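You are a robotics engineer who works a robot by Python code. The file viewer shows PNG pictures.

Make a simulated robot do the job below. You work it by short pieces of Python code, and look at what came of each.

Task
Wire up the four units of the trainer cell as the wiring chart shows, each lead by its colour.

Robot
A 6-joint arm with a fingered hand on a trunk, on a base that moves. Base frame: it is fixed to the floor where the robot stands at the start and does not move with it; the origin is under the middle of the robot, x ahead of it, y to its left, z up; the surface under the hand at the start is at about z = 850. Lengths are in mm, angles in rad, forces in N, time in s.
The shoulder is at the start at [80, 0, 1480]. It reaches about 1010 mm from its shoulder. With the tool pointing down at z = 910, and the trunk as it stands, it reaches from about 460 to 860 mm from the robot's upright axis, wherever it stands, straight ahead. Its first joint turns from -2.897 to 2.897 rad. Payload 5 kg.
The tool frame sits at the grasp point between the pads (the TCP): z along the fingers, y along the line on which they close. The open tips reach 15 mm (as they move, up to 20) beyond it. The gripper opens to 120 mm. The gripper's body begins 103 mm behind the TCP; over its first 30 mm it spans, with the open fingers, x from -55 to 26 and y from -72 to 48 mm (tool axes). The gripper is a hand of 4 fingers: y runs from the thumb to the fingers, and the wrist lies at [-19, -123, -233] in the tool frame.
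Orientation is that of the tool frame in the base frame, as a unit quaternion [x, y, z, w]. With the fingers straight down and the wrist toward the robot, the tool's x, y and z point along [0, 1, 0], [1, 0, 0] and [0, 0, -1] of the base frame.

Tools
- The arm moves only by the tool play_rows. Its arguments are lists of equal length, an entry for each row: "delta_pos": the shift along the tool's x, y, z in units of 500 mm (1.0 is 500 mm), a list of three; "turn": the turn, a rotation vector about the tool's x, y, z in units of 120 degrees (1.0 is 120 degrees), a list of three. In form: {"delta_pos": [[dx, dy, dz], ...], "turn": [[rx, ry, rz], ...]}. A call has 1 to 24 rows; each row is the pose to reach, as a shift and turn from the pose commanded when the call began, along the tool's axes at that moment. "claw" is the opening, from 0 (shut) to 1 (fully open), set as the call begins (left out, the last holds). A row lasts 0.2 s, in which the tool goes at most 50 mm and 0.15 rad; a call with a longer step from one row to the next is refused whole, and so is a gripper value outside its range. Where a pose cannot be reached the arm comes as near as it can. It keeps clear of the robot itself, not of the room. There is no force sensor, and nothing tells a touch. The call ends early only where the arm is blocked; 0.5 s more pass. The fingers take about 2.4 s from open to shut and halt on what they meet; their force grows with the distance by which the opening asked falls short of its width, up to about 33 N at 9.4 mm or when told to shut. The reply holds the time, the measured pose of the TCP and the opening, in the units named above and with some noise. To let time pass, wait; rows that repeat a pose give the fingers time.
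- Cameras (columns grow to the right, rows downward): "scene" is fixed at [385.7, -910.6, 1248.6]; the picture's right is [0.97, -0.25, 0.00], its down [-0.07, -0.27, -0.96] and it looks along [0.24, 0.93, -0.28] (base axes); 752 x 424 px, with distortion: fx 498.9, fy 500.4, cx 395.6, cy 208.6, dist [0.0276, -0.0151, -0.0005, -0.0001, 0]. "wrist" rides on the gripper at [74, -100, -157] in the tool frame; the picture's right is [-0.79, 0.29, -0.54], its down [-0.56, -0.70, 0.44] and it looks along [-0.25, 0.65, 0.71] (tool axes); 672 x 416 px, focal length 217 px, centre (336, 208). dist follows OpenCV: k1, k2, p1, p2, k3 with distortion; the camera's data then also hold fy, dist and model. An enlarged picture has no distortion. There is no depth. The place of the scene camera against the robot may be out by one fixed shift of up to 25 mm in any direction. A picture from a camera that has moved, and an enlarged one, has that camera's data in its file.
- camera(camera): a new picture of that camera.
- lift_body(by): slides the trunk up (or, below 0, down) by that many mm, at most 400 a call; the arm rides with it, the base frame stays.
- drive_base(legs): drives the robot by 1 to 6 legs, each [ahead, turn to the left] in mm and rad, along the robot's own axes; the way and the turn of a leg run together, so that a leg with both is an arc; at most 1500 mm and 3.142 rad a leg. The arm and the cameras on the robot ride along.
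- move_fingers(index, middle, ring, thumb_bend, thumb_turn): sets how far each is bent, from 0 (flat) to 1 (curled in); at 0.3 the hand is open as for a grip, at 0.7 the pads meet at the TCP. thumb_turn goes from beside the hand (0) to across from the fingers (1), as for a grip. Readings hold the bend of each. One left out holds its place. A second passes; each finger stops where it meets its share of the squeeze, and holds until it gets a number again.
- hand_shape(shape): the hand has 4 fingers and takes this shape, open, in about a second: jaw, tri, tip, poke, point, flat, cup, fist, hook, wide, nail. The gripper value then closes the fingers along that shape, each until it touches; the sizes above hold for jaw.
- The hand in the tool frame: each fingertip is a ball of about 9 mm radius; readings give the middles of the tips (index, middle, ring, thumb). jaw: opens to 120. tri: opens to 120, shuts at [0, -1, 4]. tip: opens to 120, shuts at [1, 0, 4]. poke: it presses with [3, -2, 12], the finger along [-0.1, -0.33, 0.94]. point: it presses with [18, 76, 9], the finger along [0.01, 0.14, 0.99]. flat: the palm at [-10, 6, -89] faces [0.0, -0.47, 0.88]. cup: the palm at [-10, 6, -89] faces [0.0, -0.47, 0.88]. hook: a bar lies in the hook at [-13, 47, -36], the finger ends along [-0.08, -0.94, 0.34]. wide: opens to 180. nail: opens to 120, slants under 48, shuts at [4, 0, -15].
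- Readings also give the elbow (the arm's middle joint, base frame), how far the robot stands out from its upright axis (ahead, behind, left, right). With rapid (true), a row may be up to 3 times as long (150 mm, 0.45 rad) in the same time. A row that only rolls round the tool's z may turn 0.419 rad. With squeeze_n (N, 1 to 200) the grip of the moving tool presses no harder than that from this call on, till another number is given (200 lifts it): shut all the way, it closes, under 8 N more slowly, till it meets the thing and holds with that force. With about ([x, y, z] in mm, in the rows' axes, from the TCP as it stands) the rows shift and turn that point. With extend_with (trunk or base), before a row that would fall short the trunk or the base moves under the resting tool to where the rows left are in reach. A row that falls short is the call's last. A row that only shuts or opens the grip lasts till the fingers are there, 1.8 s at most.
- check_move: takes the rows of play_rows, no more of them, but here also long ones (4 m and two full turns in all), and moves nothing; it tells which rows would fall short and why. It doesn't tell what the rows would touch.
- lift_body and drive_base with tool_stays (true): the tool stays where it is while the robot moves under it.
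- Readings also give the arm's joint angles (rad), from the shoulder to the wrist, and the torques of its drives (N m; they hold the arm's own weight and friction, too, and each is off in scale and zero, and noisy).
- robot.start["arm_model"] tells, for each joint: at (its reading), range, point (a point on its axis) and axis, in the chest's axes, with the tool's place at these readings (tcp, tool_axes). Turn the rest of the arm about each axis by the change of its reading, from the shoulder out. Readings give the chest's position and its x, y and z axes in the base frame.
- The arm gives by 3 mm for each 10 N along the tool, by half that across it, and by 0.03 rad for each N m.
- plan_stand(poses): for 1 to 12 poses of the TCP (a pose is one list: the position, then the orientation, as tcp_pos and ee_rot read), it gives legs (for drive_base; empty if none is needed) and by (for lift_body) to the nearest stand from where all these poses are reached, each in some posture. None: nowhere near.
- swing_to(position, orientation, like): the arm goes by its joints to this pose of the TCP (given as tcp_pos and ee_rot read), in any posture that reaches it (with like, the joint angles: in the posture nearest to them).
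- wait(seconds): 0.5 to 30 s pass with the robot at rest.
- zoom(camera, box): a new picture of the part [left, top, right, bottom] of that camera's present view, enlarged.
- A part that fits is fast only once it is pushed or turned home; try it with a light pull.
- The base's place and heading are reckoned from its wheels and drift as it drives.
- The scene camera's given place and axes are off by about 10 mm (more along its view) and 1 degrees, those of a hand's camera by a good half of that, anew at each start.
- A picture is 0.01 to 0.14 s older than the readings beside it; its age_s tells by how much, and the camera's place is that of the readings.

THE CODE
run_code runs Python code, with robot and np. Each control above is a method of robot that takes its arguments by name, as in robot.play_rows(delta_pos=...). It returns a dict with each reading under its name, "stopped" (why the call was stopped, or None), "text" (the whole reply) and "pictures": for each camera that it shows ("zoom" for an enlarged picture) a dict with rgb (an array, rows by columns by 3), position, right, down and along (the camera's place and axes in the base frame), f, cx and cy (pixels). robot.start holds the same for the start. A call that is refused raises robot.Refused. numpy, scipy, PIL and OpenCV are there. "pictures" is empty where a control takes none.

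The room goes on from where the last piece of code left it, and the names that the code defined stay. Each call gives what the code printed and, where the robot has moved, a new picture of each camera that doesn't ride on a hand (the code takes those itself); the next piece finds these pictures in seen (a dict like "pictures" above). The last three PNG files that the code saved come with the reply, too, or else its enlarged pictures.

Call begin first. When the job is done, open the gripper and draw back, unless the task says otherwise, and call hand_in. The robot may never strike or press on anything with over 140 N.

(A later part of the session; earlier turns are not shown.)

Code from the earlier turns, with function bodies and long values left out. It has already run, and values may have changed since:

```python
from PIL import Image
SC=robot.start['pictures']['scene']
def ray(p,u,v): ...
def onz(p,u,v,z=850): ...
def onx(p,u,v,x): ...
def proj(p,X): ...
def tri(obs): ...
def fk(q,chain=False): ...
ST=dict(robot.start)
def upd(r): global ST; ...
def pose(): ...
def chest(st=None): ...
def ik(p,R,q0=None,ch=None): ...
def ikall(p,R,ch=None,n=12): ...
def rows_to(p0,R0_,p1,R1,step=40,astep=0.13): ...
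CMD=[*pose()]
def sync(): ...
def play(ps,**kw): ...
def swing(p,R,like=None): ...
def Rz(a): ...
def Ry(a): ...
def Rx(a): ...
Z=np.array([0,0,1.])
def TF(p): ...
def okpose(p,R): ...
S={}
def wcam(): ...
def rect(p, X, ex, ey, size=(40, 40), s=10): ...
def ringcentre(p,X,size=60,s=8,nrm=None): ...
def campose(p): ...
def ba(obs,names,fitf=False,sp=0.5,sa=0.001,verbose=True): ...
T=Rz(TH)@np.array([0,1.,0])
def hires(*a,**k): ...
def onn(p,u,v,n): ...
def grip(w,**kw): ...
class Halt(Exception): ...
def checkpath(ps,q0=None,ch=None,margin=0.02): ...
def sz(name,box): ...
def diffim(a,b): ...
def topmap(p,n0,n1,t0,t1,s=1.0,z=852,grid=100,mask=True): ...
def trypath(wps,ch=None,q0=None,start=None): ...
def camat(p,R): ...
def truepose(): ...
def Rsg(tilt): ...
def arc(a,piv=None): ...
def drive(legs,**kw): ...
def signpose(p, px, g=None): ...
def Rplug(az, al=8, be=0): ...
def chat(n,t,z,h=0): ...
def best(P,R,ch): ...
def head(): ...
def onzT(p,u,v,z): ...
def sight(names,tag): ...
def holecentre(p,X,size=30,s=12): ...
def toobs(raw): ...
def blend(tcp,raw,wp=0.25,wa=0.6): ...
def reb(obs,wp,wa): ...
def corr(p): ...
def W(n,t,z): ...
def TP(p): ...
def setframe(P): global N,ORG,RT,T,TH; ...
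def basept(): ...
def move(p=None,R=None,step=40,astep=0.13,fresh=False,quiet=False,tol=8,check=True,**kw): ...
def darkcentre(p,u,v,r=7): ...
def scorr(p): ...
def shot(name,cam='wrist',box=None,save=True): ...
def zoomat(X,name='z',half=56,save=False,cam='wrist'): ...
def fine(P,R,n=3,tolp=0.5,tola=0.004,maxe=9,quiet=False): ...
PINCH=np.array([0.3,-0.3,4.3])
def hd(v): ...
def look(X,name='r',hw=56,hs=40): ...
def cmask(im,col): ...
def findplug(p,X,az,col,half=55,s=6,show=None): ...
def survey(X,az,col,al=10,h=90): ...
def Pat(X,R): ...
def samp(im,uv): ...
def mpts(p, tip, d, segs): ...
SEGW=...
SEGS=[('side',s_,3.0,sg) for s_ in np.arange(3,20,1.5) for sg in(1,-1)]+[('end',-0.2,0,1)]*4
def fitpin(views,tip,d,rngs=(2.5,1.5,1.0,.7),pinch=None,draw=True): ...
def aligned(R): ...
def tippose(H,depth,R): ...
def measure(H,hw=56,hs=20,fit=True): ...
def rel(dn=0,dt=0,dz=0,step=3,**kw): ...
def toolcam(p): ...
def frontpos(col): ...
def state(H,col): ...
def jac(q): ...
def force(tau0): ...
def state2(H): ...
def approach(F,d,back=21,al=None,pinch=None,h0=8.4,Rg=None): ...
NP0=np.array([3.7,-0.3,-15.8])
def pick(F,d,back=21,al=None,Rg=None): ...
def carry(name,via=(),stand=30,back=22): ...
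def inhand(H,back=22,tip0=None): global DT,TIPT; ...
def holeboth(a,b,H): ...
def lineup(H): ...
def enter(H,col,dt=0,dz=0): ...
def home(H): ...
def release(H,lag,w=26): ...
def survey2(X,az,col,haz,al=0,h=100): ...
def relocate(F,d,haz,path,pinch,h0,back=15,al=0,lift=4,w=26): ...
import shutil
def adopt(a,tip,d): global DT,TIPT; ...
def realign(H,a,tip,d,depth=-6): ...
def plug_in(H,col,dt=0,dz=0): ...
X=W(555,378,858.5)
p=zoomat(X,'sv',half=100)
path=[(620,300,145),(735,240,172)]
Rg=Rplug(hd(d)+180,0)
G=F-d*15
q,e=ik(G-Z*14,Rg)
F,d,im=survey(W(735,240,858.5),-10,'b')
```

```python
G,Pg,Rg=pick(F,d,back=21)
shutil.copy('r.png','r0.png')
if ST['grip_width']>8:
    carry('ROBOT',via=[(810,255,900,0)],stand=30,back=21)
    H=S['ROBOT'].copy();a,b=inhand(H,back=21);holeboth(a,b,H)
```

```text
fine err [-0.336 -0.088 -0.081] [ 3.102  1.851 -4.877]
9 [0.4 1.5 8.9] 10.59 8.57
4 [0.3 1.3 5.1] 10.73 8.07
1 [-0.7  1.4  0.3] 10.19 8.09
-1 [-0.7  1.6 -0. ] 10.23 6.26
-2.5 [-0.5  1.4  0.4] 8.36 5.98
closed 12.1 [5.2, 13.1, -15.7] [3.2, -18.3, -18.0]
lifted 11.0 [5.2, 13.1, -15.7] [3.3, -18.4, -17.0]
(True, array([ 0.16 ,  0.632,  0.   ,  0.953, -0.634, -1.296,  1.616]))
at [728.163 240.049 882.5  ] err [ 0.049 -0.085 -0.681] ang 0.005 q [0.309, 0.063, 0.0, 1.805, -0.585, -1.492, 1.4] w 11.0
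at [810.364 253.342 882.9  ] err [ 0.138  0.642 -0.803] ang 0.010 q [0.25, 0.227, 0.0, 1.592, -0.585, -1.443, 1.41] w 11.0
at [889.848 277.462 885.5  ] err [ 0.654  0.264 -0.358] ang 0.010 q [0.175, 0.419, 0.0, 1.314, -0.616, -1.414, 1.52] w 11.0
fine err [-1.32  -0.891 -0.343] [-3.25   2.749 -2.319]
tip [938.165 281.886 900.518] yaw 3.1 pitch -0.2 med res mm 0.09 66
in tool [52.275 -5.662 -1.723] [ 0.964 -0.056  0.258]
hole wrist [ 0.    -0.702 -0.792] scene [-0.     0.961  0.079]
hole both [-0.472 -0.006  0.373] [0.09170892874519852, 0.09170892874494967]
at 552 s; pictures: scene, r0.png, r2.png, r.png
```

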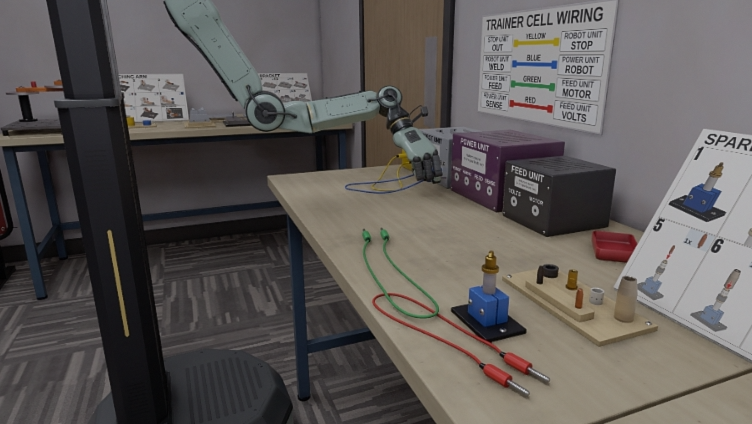

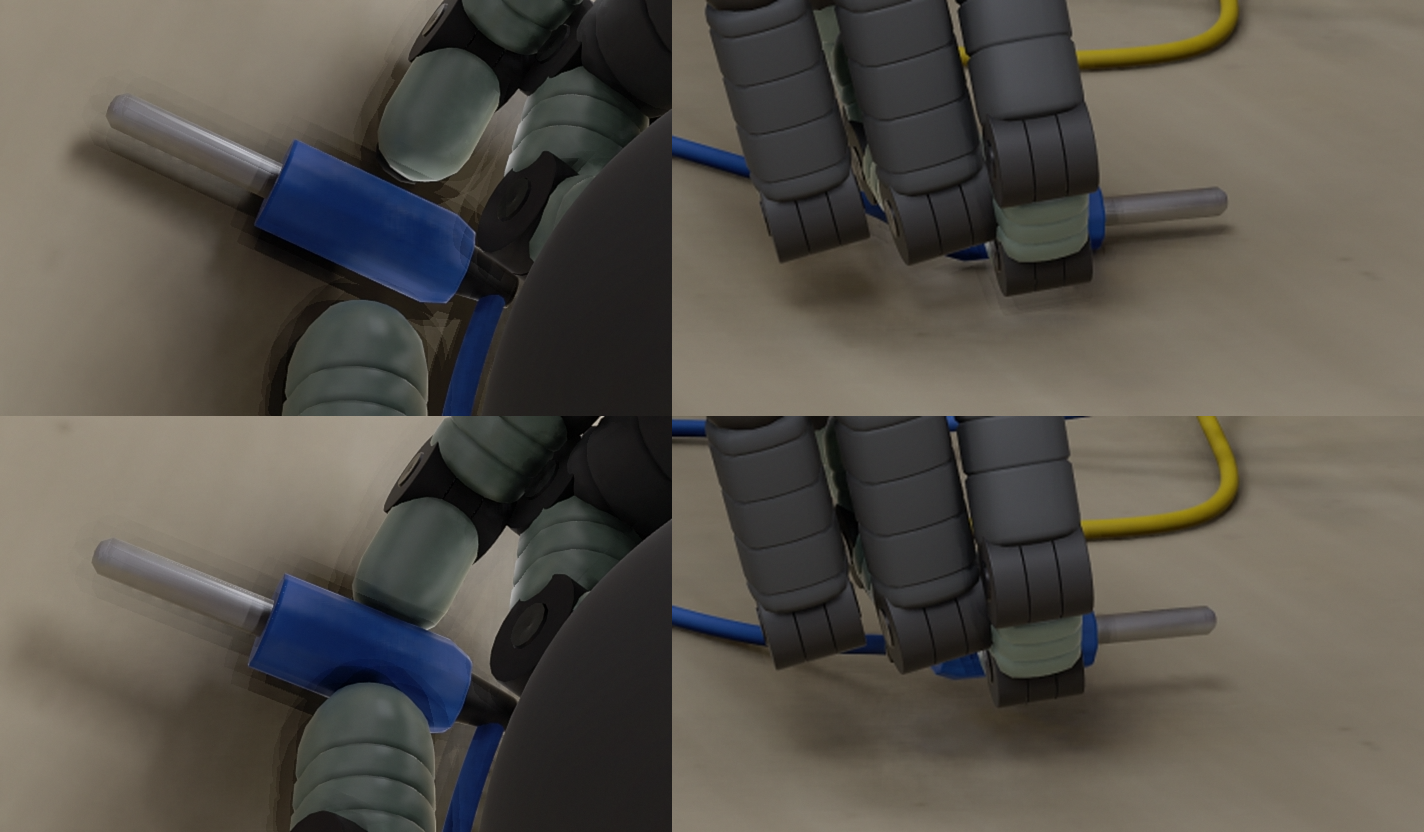

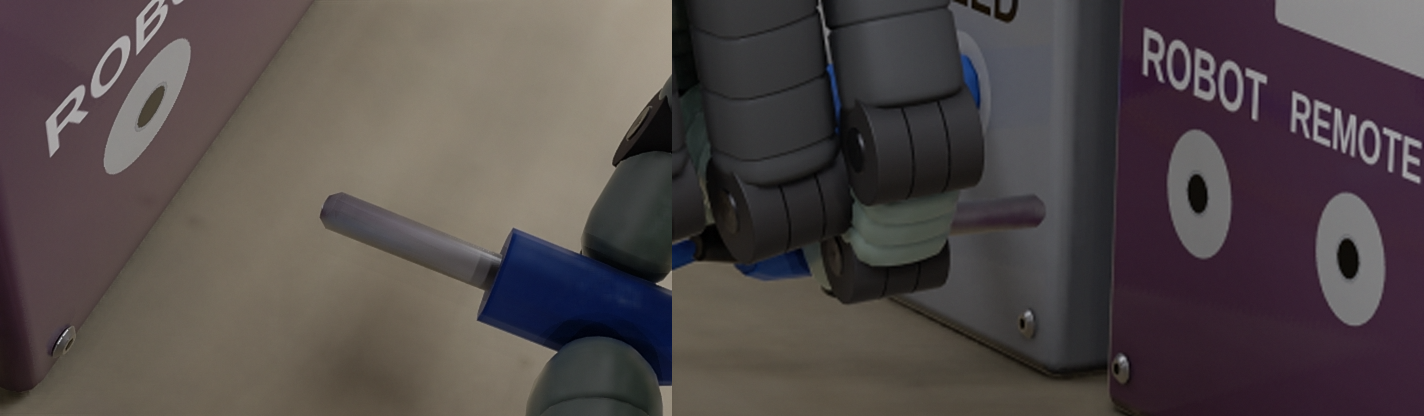

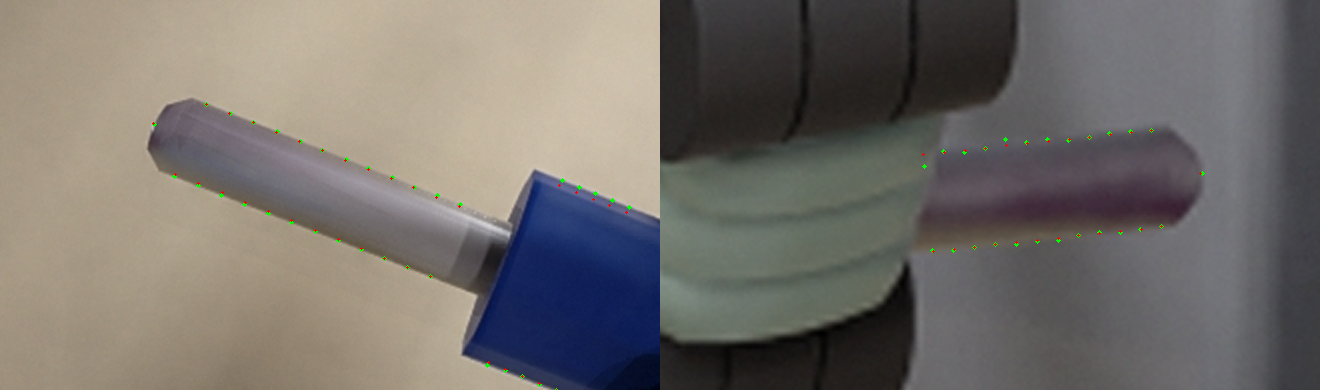

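```python
a,b,tip,d=lineup(H)
if np.linalg.norm(TF(tip-H)[1:])>1.0: a,b,tip,d=realign(H,a,tip,d)
shot('z',cam='scene',box=[380,95,520,200])
```

```text
fine err [ 0.097  0.276 -0.049] [-1.147 -7.099 -1.439]
predicted tip - hole [-4.89   0.115  1.634] yaw -0.0 pitch 0.4
tip [965.192 279.256 902.1  ] yaw -0.5 pitch -0.4 med res mm 0.10 59
fit tip - hole [-4.776 -0.242  0.945]
at 556 s; pictures: scene, r.png, r2.png, z.png
```

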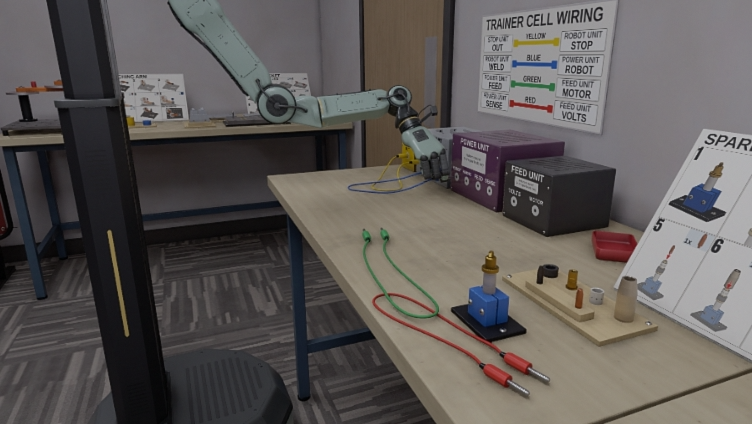

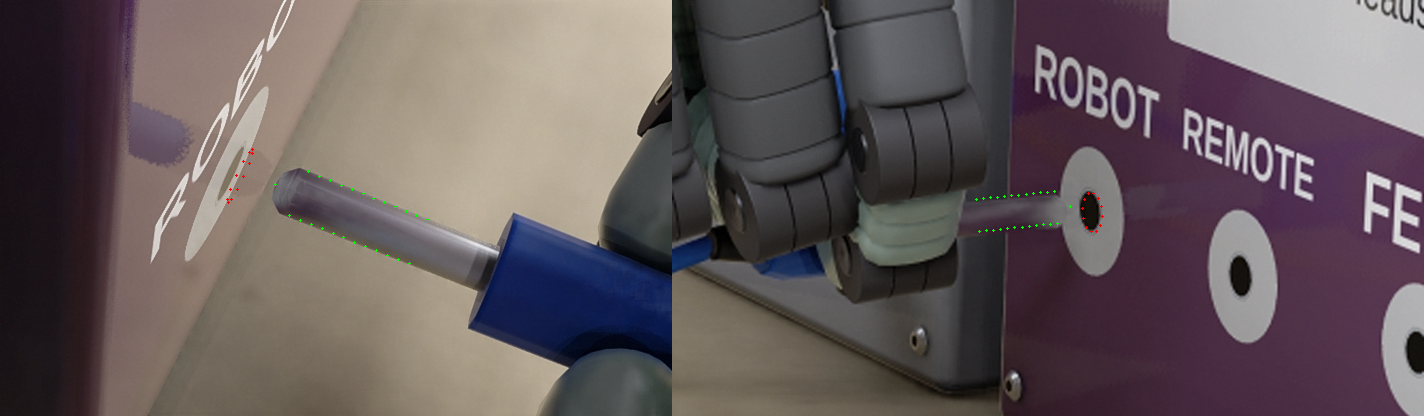

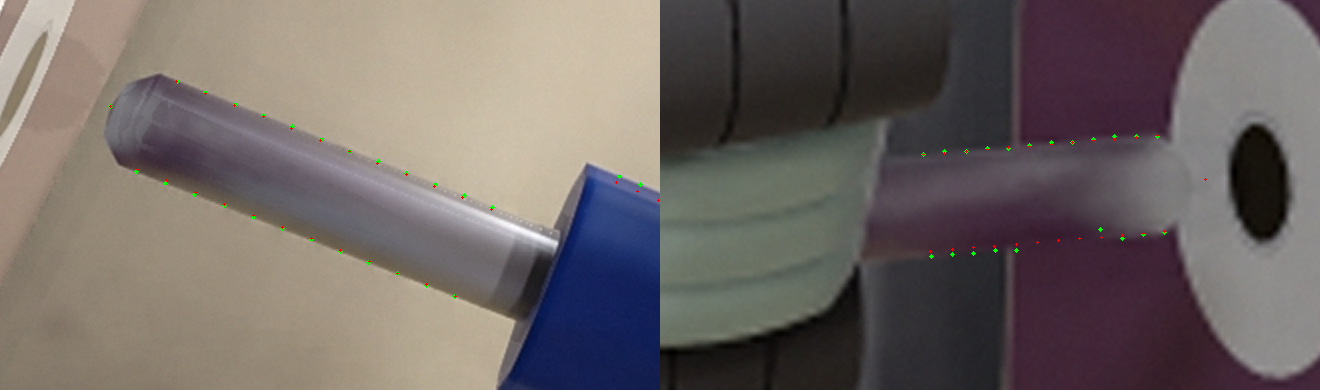

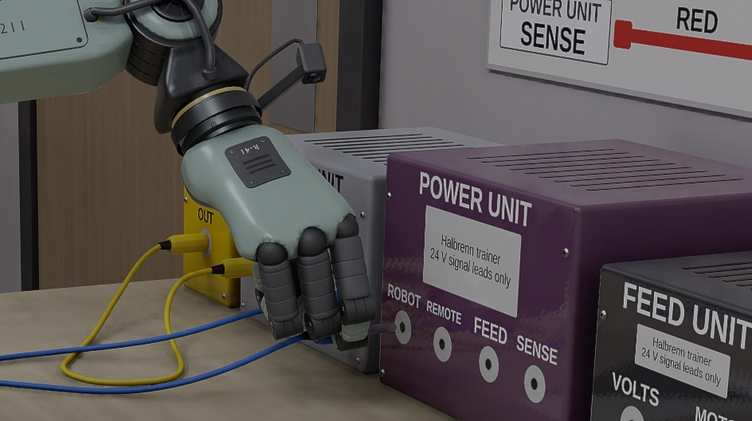

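```python
adopt(a,tip,d);_=plug_in(H,'b',.3,-.6)
```

```text
tip [-4.8 -0.2  0.9] lag [ 1.3 -0.2  1.1] front [0.1 0.2] w 11.0 [5.2, 13.1, -15.7] [3.3, -18.4, -17.0]
tip [ 1.2  0.3 -0.2] lag [0.2 0.1 1.3] front [0.1 0.2] w 11.0 [5.2, 13.1, -15.7] [3.3, -18.4, -17.0]
tip [ 4.7 -0.9 -1.1] lag [-0.2 -1.5 -0.4] front [0.2 0.4] w 11.0 [5.2, 13.1, -15.7] [3.3, -18.4, -17.0]
tip [ 9.4 -0.2  0.2] lag [ 0.3 -1.   1.4] front [0.2 0.4] w 11.0 [5.2, 13.1, -15.7] [3.3, -18.4, -17.0]
tip [12.2 -1.   0. ] lag [-0.9 -1.5  1.4] front [1.2 1.6] w 11.1 [5.2, 13.1, -15.7] [1.4, -18.4, -17.6]
tip [12.3 -0.8  0. ] lag [-0.8 -1.3  1.4] w 9.4 tau [-1.15, 1.1]
tip [16.8 -0.5 -0.9] lag [ 1.5 -0.5  0.2] w 8.1 tau [-1.2, 1.39]
tip [18.2 -0.1  0.3] lag [-0.4  0.1  1.3] w 8.1 tau [-1.07, 1.38]
tip [19.5 -1.3 -0.6] lag [-2.5 -1.6 -0.2] w 8.1 tau [-1.21, 1.94]
tip [20.6 -0.4 -0.4] lag [-4.6 -0.8  1.4] w 8.2 tau [-1.03, 2.67]
tip [22.7 -0.6 -0.4] lag [-5.5 -0.8  1.2] w 8.2 tau [-0.9, 3.33]
tip [27.1  0.7 -0.5] lag [-3.9  0.3  0.9] w 8.1 tau [-1.19, 3.03]
tip [29.4  0.4 -1.2] lag [-3.5  0.   0.1] w 8.1 tau [-1.01, 2.66]
tip [32.8  1.1 -0.8] lag [-2.5  0.7  0.3] w 8.2 tau [-1.02, 2.72]
tip [33.   1.  -0.8] lag [-4.3  0.7  0.3] w 8.7 tau [-1.19, 3.2]
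tip [32.8  0.6 -1. ] lag [-6.   0.7  0.4] w 8.7 tau [-0.88, 3.78]
tip [34.7  0.5 -1.1] lag [-6.1  0.1  0.8] w 8.4 tau [-1.0, 3.78]
tip [34.3  0.4 -0.2] lag [-8.7  0.1  1.5] w 8.3 tau [-1.18, 4.13]
at [899.45 277.43 936.  ] err [0.355 0.515 0.623] ang 0.006 q [0.164, 0.473, 0.0, 1.375, -0.625, -1.536, 1.497] w 27.4
at 574 s; pictures: scene, r.png
```

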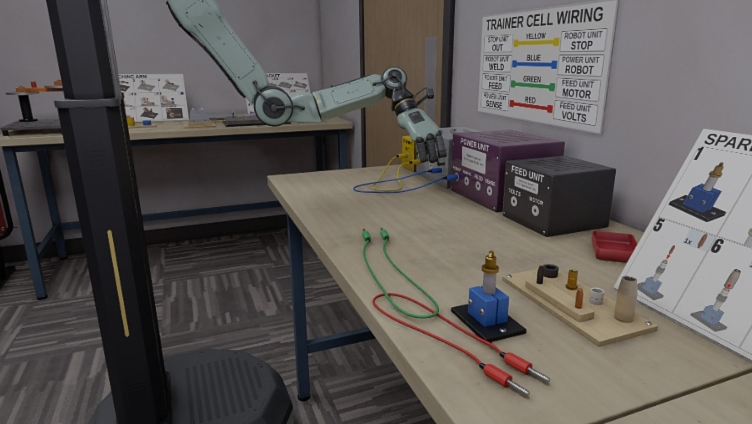

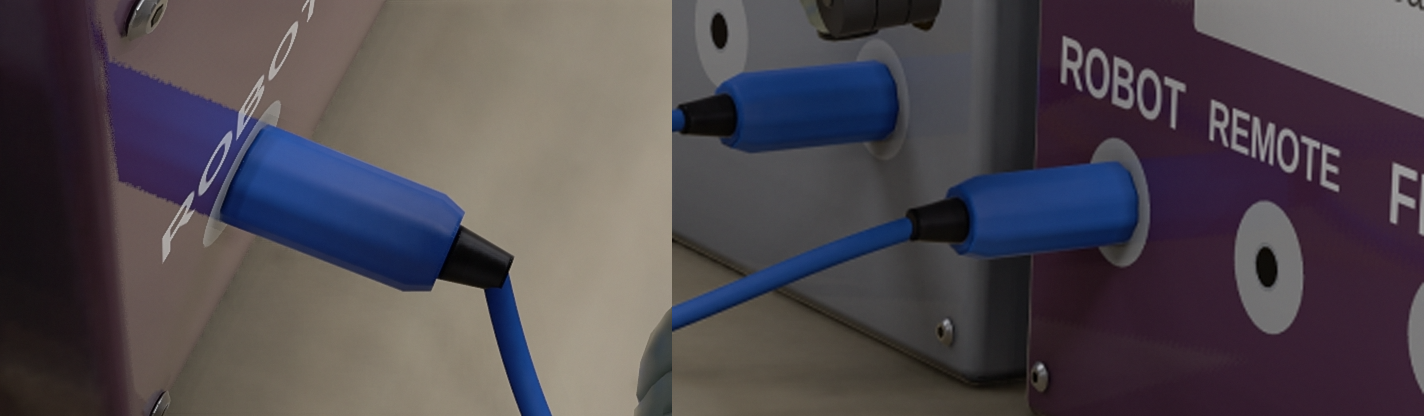

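```python
move(W(800,200,980),Rplug(40,10),tol=12)
upd(robot.hand_shape(shape='tip'));grip(26)
F,d,im=survey(W(604,20,858.5),82,'g');Image.fromarray(im).save('r2.png')
shot('z',cam='scene',box=[355,270,480,340])
```

```text
at [800.003 199.384 981.7  ] err [ 0.003 -0.616  1.7  ] ang 0.012 q [0.539, 0.272, 0.0, 1.845, -0.086, -1.447, 0.396] w 27.0
at [620.821 -19.145 944.   ] err [ 1.887 -1.702  3.   ] ang 0.009 q [1.222, 0.541, 0.0, 1.302, 0.635, -1.611, -0.897] w 25.1
plug front [604.7  34.4] az 78.6 len 35.7 width 15.5 +-0.0
at 582 s; pictures: scene, r2.png, z.png
```

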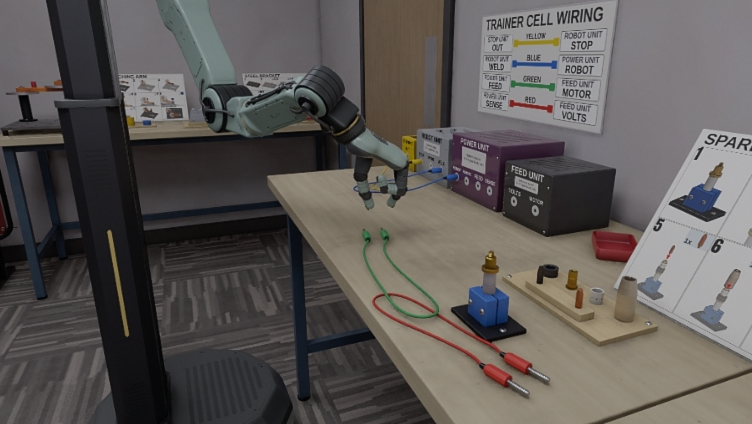

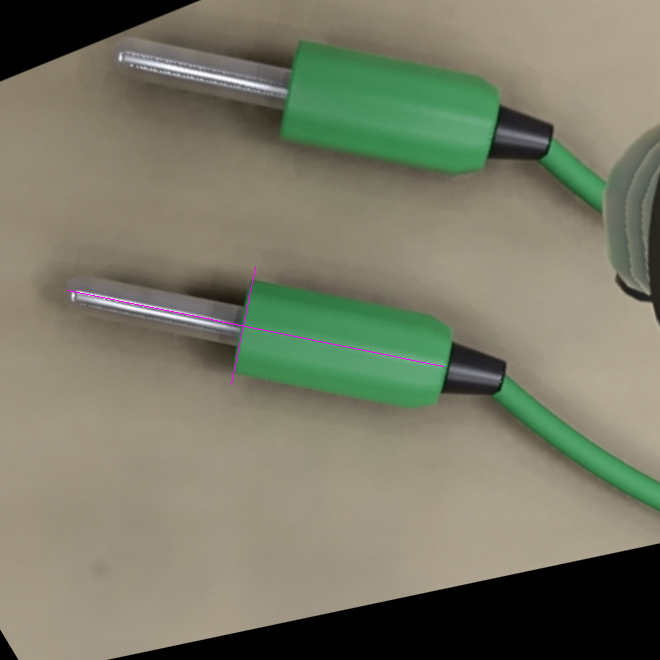

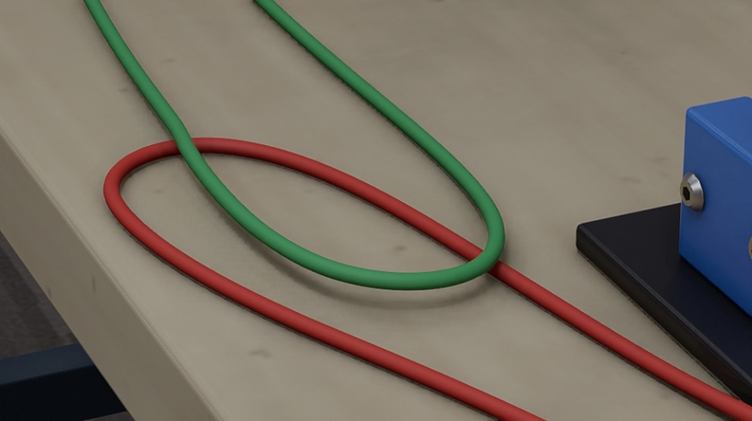

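```python
path=[(608,95,80),(700,175,55)]
relocate(F,d,hd(d),path,PINCH,10.5,back=15,al=5)
move(CMD[0]+Z*30,quiet=True)
upd(robot.hand_shape(shape='nail'));grip(26)
F,d,im=survey(W(700,175,858.5),55,'g');Image.fromarray(im).save('r2.png')
```

```text
fine err [0.583 0.039 0.814] [ 2.831 -0.915 -3.604]
9 [ 0.4 -0.3  8.8] 16.49 7.93
4 [ 1.1 -1.5  3.5] 15.34 9.14
1 [ 0.5 -1.3  0.7] 16.7 8.23
-1 [-0.2  0.   0.3] 15.08 6.96
-2.5 [ 0.9 -0.7 -0.4] 15.11 6.71
closed 20.4
moved [698.805 172.774 869.7  ] [-1.054 -1.502 -0.057] 16.7 12
down 16.7
at [696.763 133.742 940.3  ] err [ 0.455 -1.116 -0.7  ] ang 0.006 q [0.874, 0.18, 0.0, 1.852, 0.276, -1.424, -0.127] w 26.2
plug front [707.1 187.9] az 59.5 len 35.4 width 15.3 +-0.0
at 603 s; pictures: scene, r2.png
```

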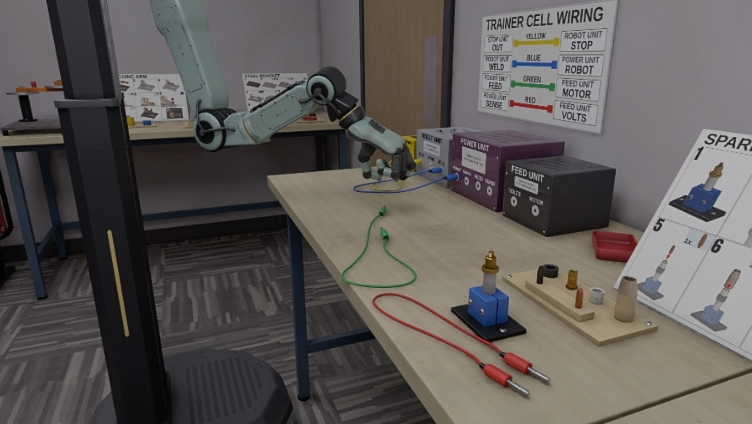

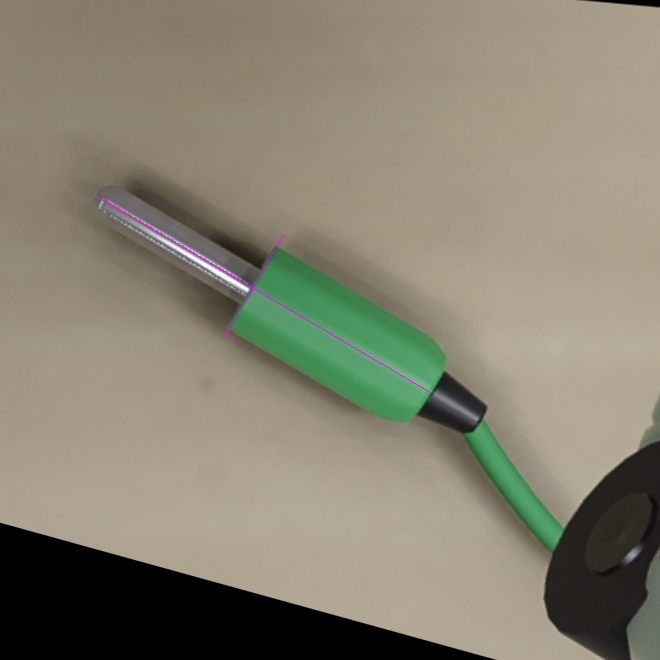

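```python
G,Pg,Rg=pick(F,d,back=22)
shutil.copy('r.png','r0.png')
if ST['grip_width']>8:
    carry('FEED',via=[(790,200,900,25)],stand=30,back=22)
    H=S['FEED'].copy();a,b=inhand(H,back=22);X=holeboth(a,b,H)
```

```text
fine err [ 0.293 -0.348 -0.639] [-4.462 -1.563 -2.327]
9 [-0.3 -1.6  8.4] 12.55 7.88
4 [0.  0.2 4. ] 12.33 8.58
1 [-0.1 -1.1  0.5] 12.37 7.99
-1 [-0.1 -1.2  0.4] 11.19 6.97
-2.5 [-0.3 -1.4  0.5] 11.28 6.69
closed 10.9 [4.8, 13.1, -15.1] [3.0, -17.8, -16.6]
lifted 10.2 [4.8, 13.1, -15.1] [3.6, -18.0, -15.6]
(True, array([ 0.339,  0.73 ,  0.   ,  0.773, -0.602, -1.126,  1.51 ]))
at [695.048 167.98  884.4  ] err [-1.382 -1.252  1.219] ang 0.007 q [0.885, 0.105, 0.0, 1.754, 0.41, -1.297, -0.23] w 10.2
at [791.758 195.672 883.9  ] err [ 0.581 -2.339  0.197] ang 0.006 q [0.508, 0.168, 0.0, 1.677, -0.227, -1.187, 0.757] w 10.3
at [889.647 162.102 887.7  ] err [ 1.421 -1.598  1.797] ang 0.005 q [0.379, 0.499, 0.0, 1.192, -0.545, -1.265, 1.363] w 10.3
fine err [-0.554 -1.685 -0.311] [ 0.2   -4.231 -6.728]
tip [940.761 166.311 902.257] yaw 2.8 pitch 2.6 med res mm 0.11 66
in tool [55.545 -4.653 -2.252] [ 0.974 -0.056  0.218]
hole wrist [ 0.    -1.765  0.425] scene [0.    0.025 0.014]
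hole both [-0.471 -1.397  0.595] [0.4309521722835656, 0.43095217228385735]
at 621 s; pictures: scene, r0.png, r2.png, r.png
```

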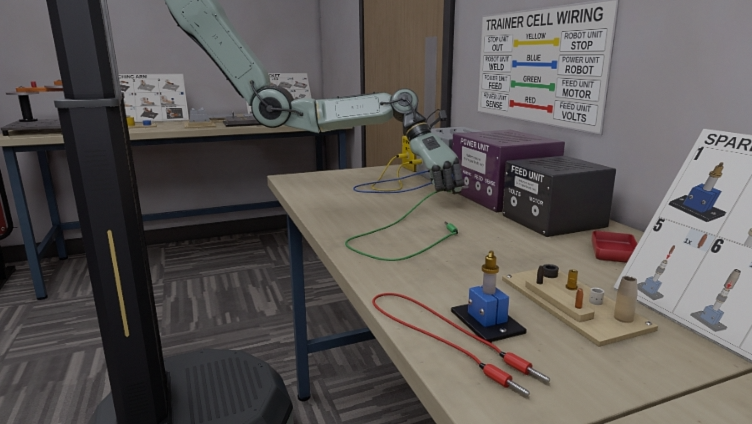

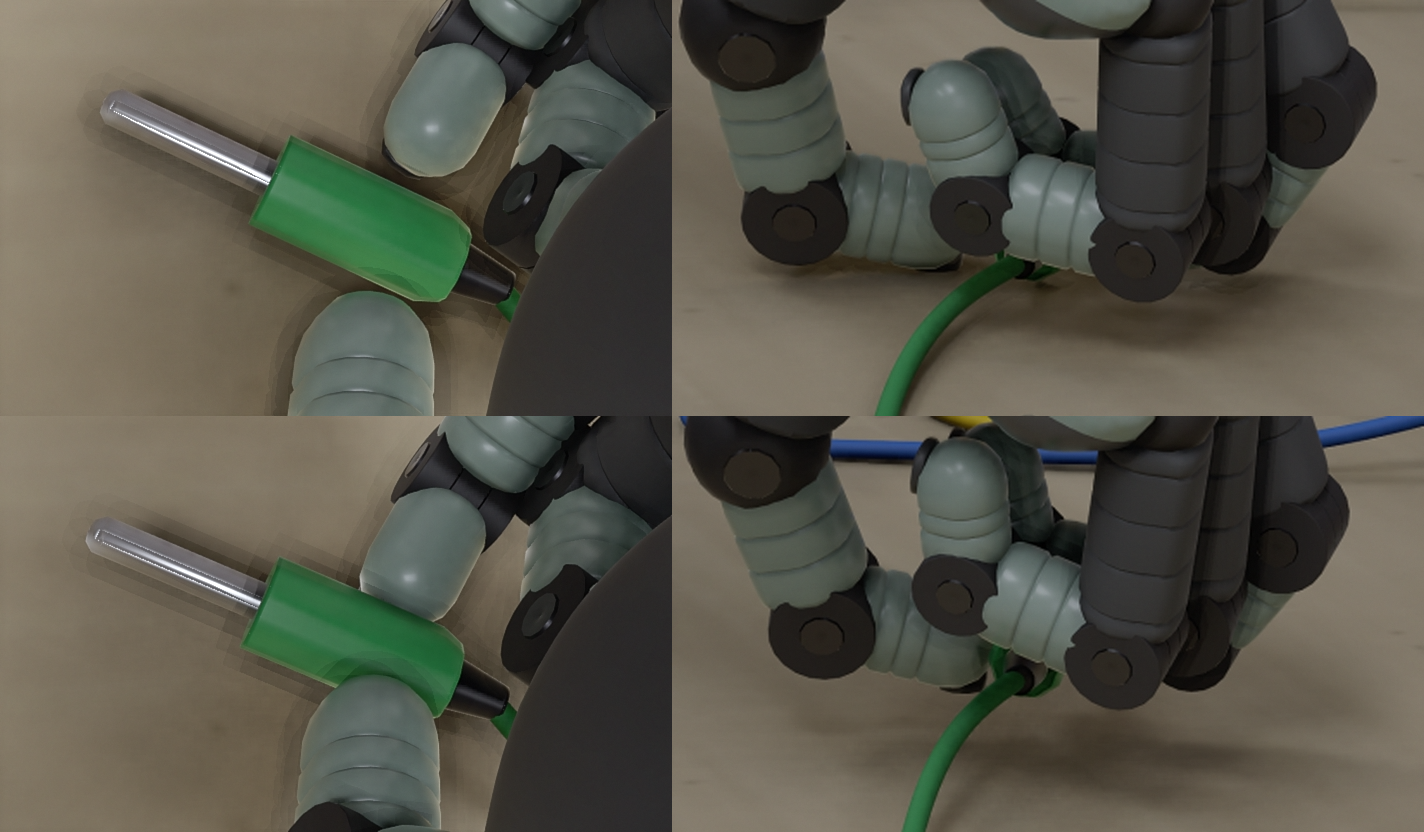

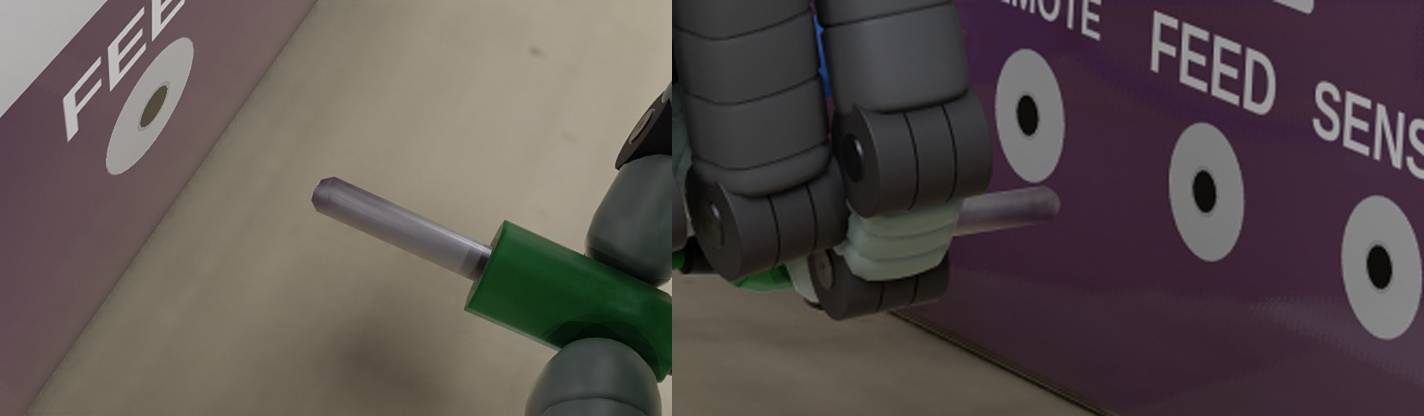

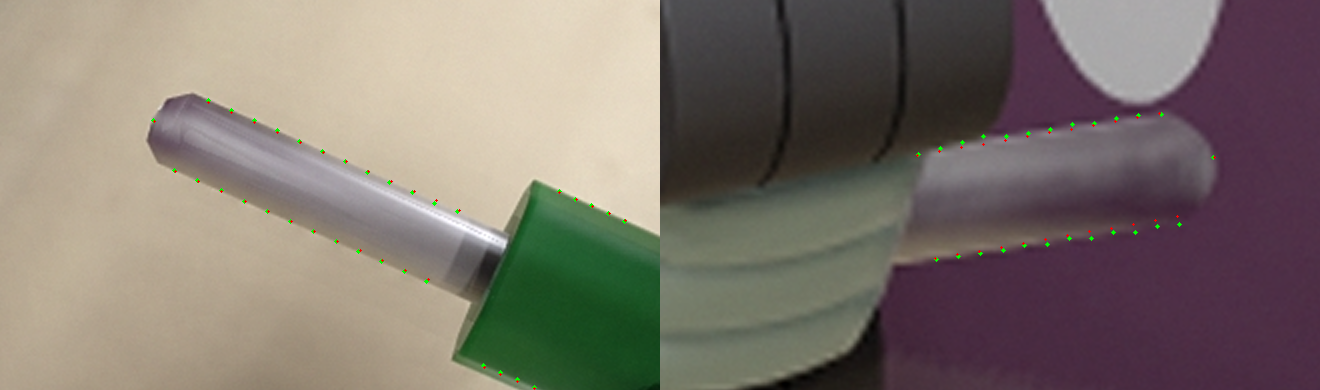

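```python
H=S['FEED']-T*1.0+Z*.2
a,b,tip,d=lineup(H)
if np.linalg.norm(TF(tip-H)[1:])>1.0: a,b,tip,d=realign(H,a,tip,d)
```

```text
fine err [-1.794 -0.042  0.354] [3.744 3.125 1.104]
predicted tip - hole [-7.923 -0.608  0.72 ] yaw 0.0 pitch -0.2
tip [962.414 163.909 901.854] yaw -1.9 pitch -1.1 med res mm 0.07 65
fit tip - hole [-7.586 -1.091  0.454]
predicted tip - hole [-6.796  0.031 -0.195] yaw -0.3 pitch -0.0
tip [964.127 168.339 900.684] yaw 3.9 pitch -0.4 med res mm 0.09 62
fit tip - hole [-5.873  3.339 -0.716]
at 626 s; pictures: scene, r.png, r2.png
```

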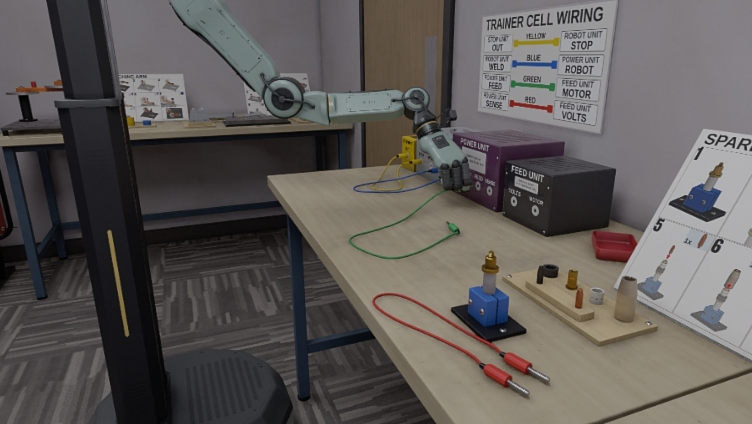

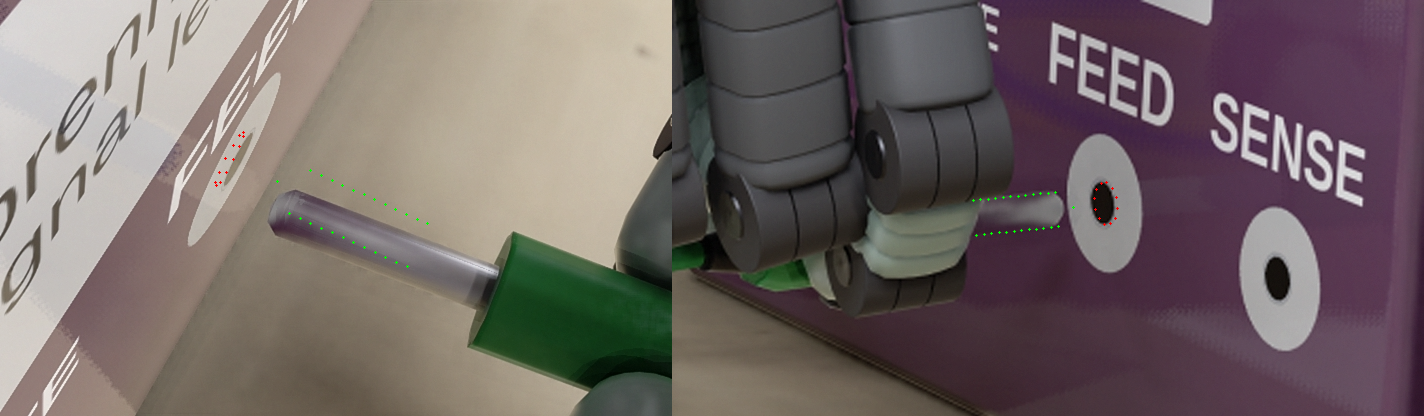

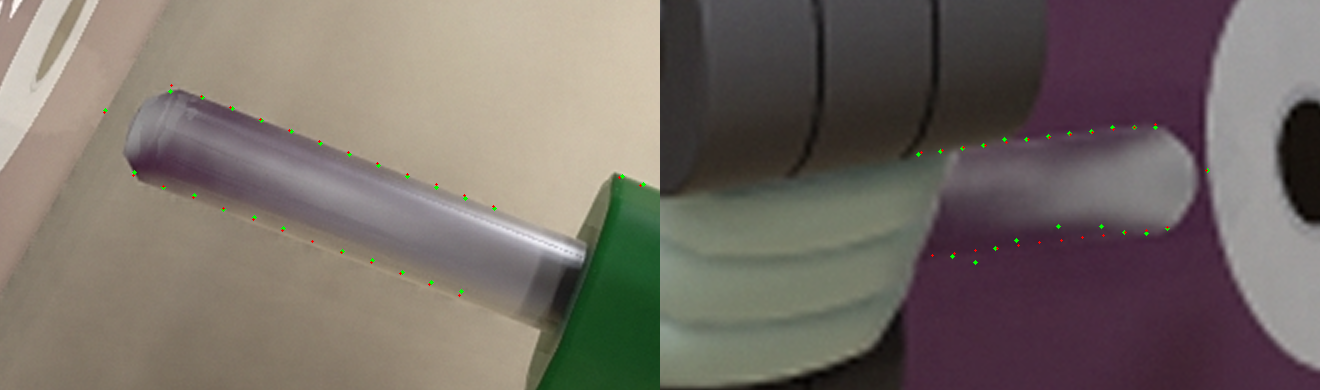

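```python
def remeasure(H,rngs=(2,1.5,1,.7)):
    a,b,tip,d=measure(H)
    tip,d,im=fitpin([(a,SEGW),(b,SEGS)],tip,d,rngs=rngs);Image.fromarray(im).save('r2.png');print('fit tip - hole',TF(tip-H))
    return a,b,tip,d
adopt(a,tip-d*1.8,d)
rel(-5,step=3)
grip(0,squeeze_n=9)
a,b,tip,d=remeasure(H)
a,b,tip,d=realign(H,a,tip,d,depth=-7)
```

```text
predicted tip - hole [-11.005   3.92   -1.739] yaw 3.9 pitch -0.4
tip [959.539 166.366 899.182] yaw -0.8 pitch -3.9 med res mm 0.10 65
fit tip - hole [-10.461   1.366  -2.218]
predicted tip - hole [-8.094 -0.215 -0.364] yaw 0.1 pitch -0.0
tip [961.925 164.974 900.936] yaw -2.3 pitch -5.1 med res mm 0.08 62
fit tip - hole [-8.075 -0.026 -0.464]
at 630 s; pictures: scene, r.png, r2.png
```

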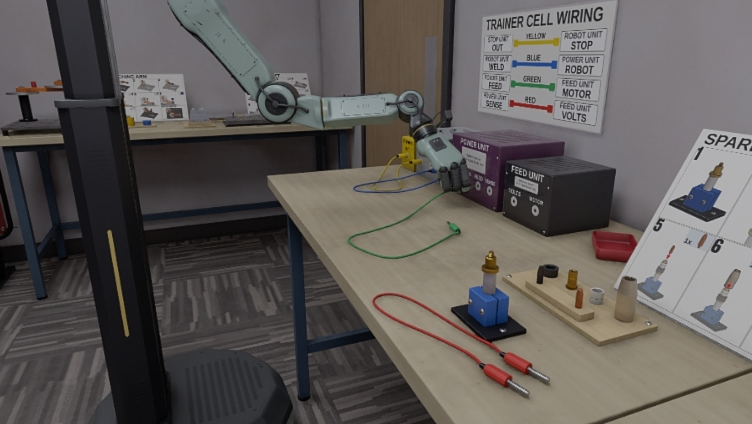

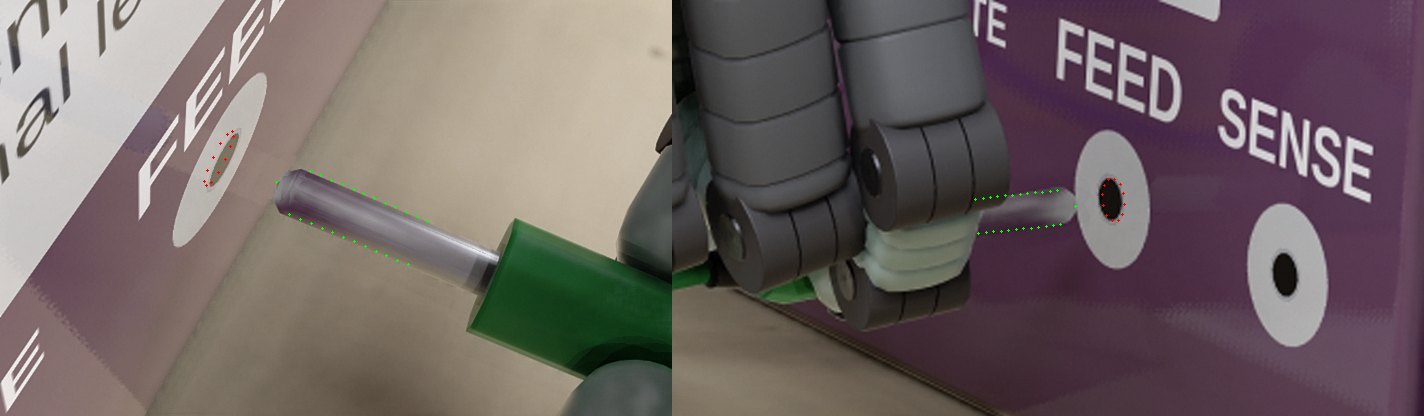

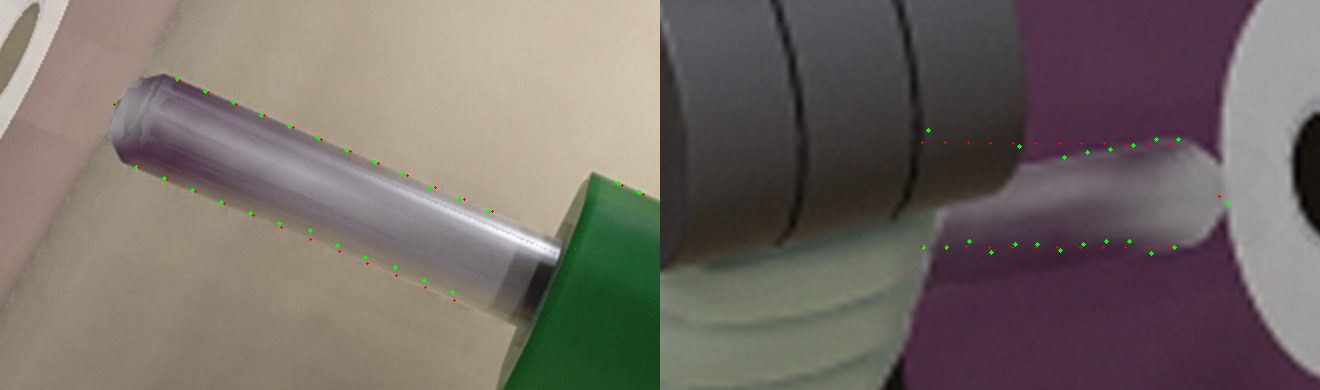

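```python
PIV_T=np.array([3.8,-2.2,-13.8])
SEGS2=[('side',s_,3.0,sg) for s_ in np.arange(2.5,13,1.) for sg in(1,-1)]
def refit(a,b,tip,H,rngs=(2,1.5,1,.7)):
    tp,tR=a['tool'];pin=tp+tR@PIV_T;d=(tip-pin)/np.linalg.norm(tip-pin)
    tip,d,im=fitpin([(a,SEGW),(b,SEGS2)],tip,d,rngs=rngs,pinch=pin);Image.fromarray(im).save('r2.png')
    d2=(tip-pin)/np.linalg.norm(tip-pin);print('fit tip - hole',TF(tip-H),'via pinch yaw %.1f pitch %.1f len %.1f'%(hd(d2),np.degrees(np.arcsin(d2[2])),np.linalg.norm(tip-pin)))
    dm=d+d2;return tip,dm/np.linalg.norm(dm)
def remeasure(H):
    a,b,tip,d=measure(H);tip,d=refit(a,b,tip,H);return a,b,tip,d
def realign(H,a,tip,d,depth=-6,rot=True):
    adopt(a,tip,d);tp,tR=a['tool'];RI=aligned(tR) if rot else tR;P=tippose(H,depth,RI)
    move(CMD[0]+(P-tp),RI@tR.T@CMD[1],step=3,astep=.02,quiet=True,check=False)
    return remeasure(H)
def lineup(H):
    RI=aligned(truepose()[1])
    move(tippose(H,-15,RI),RI,step=8,astep=.03,quiet=True);fine(tippose(H,-15,RI),RI,n=2)
    move(tippose(H,-7,RI),RI,step=5,quiet=True)
    return remeasure(H)
tip,d=refit(a,b,tip,H)
a,b,tip,d=realign(H,a,tip,d,depth=-7)
```

```text
tip [961.703 165.398 901.608] yaw 2.8 pitch 3.4 med res mm 0.08 58
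fit tip - hole [-8.297  0.398  0.208] via pinch yaw 2.8 pitch 4.0 len 53.0
predicted tip - hole [-5.731 -0.357  1.64 ] yaw 0.1 pitch 0.0
tip [964.372 164.428 902.766] yaw -1.2 pitch -1.2 med res mm 0.08 60
fit tip - hole [-5.628 -0.572  1.366] via pinch yaw -0.1 pitch 0.0 len 53.1
at 632 s; pictures: scene, r.png, r2.png
```

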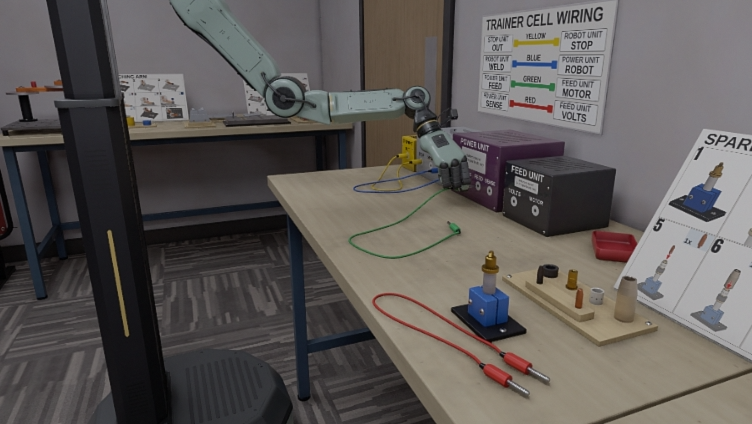

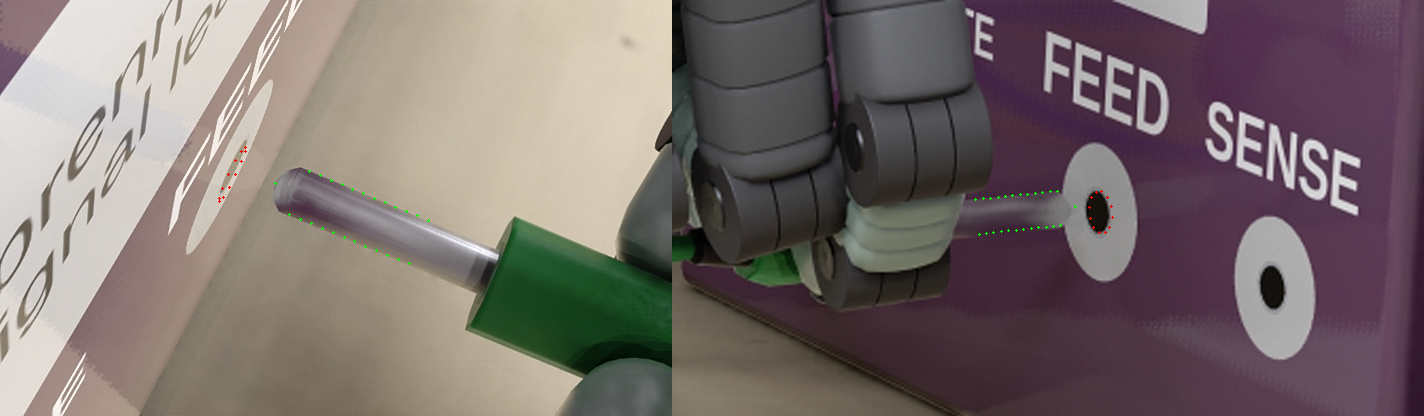

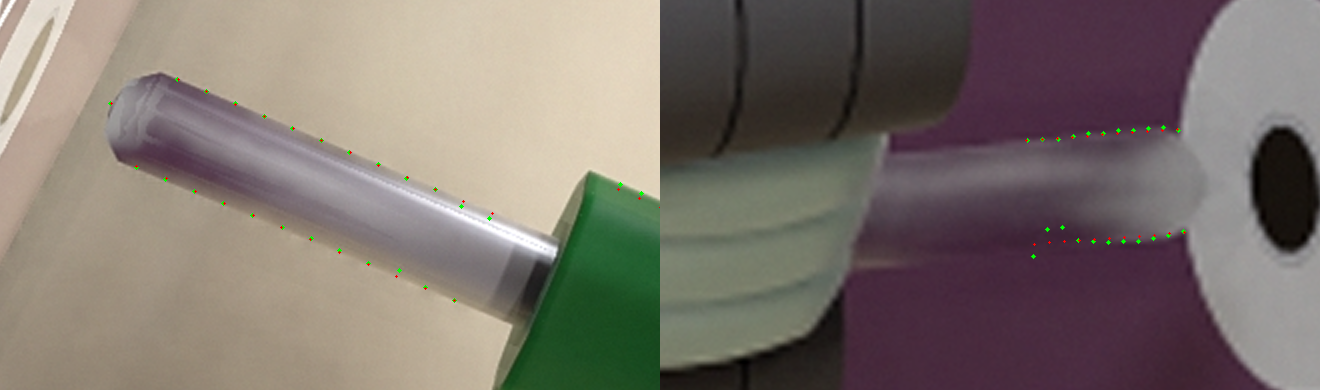

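```python
adopt(a,tip,d);_=plug_in(H,'g',.5,-1.3)
```

```text
tip [-5.6 -0.6  1.4] lag [-1.2 -0.8  1.1] front [9.2 0.2] w 9.3 [5.2, 12.7, -15.0] [2.7, -16.9, -15.9]
tip [ 0.5  0.2 -1.8] lag [-3.  -0.6 -0.7] front [8.8 0.2] w 9.3 [5.2, 12.7, -15.0] [2.7, -16.9, -15.9]
NOT ENTERING
predicted tip - hole [ 0.339  0.231 -1.815] yaw -0.7 pitch -0.6
at 634 s; pictures: scene, r.png
```

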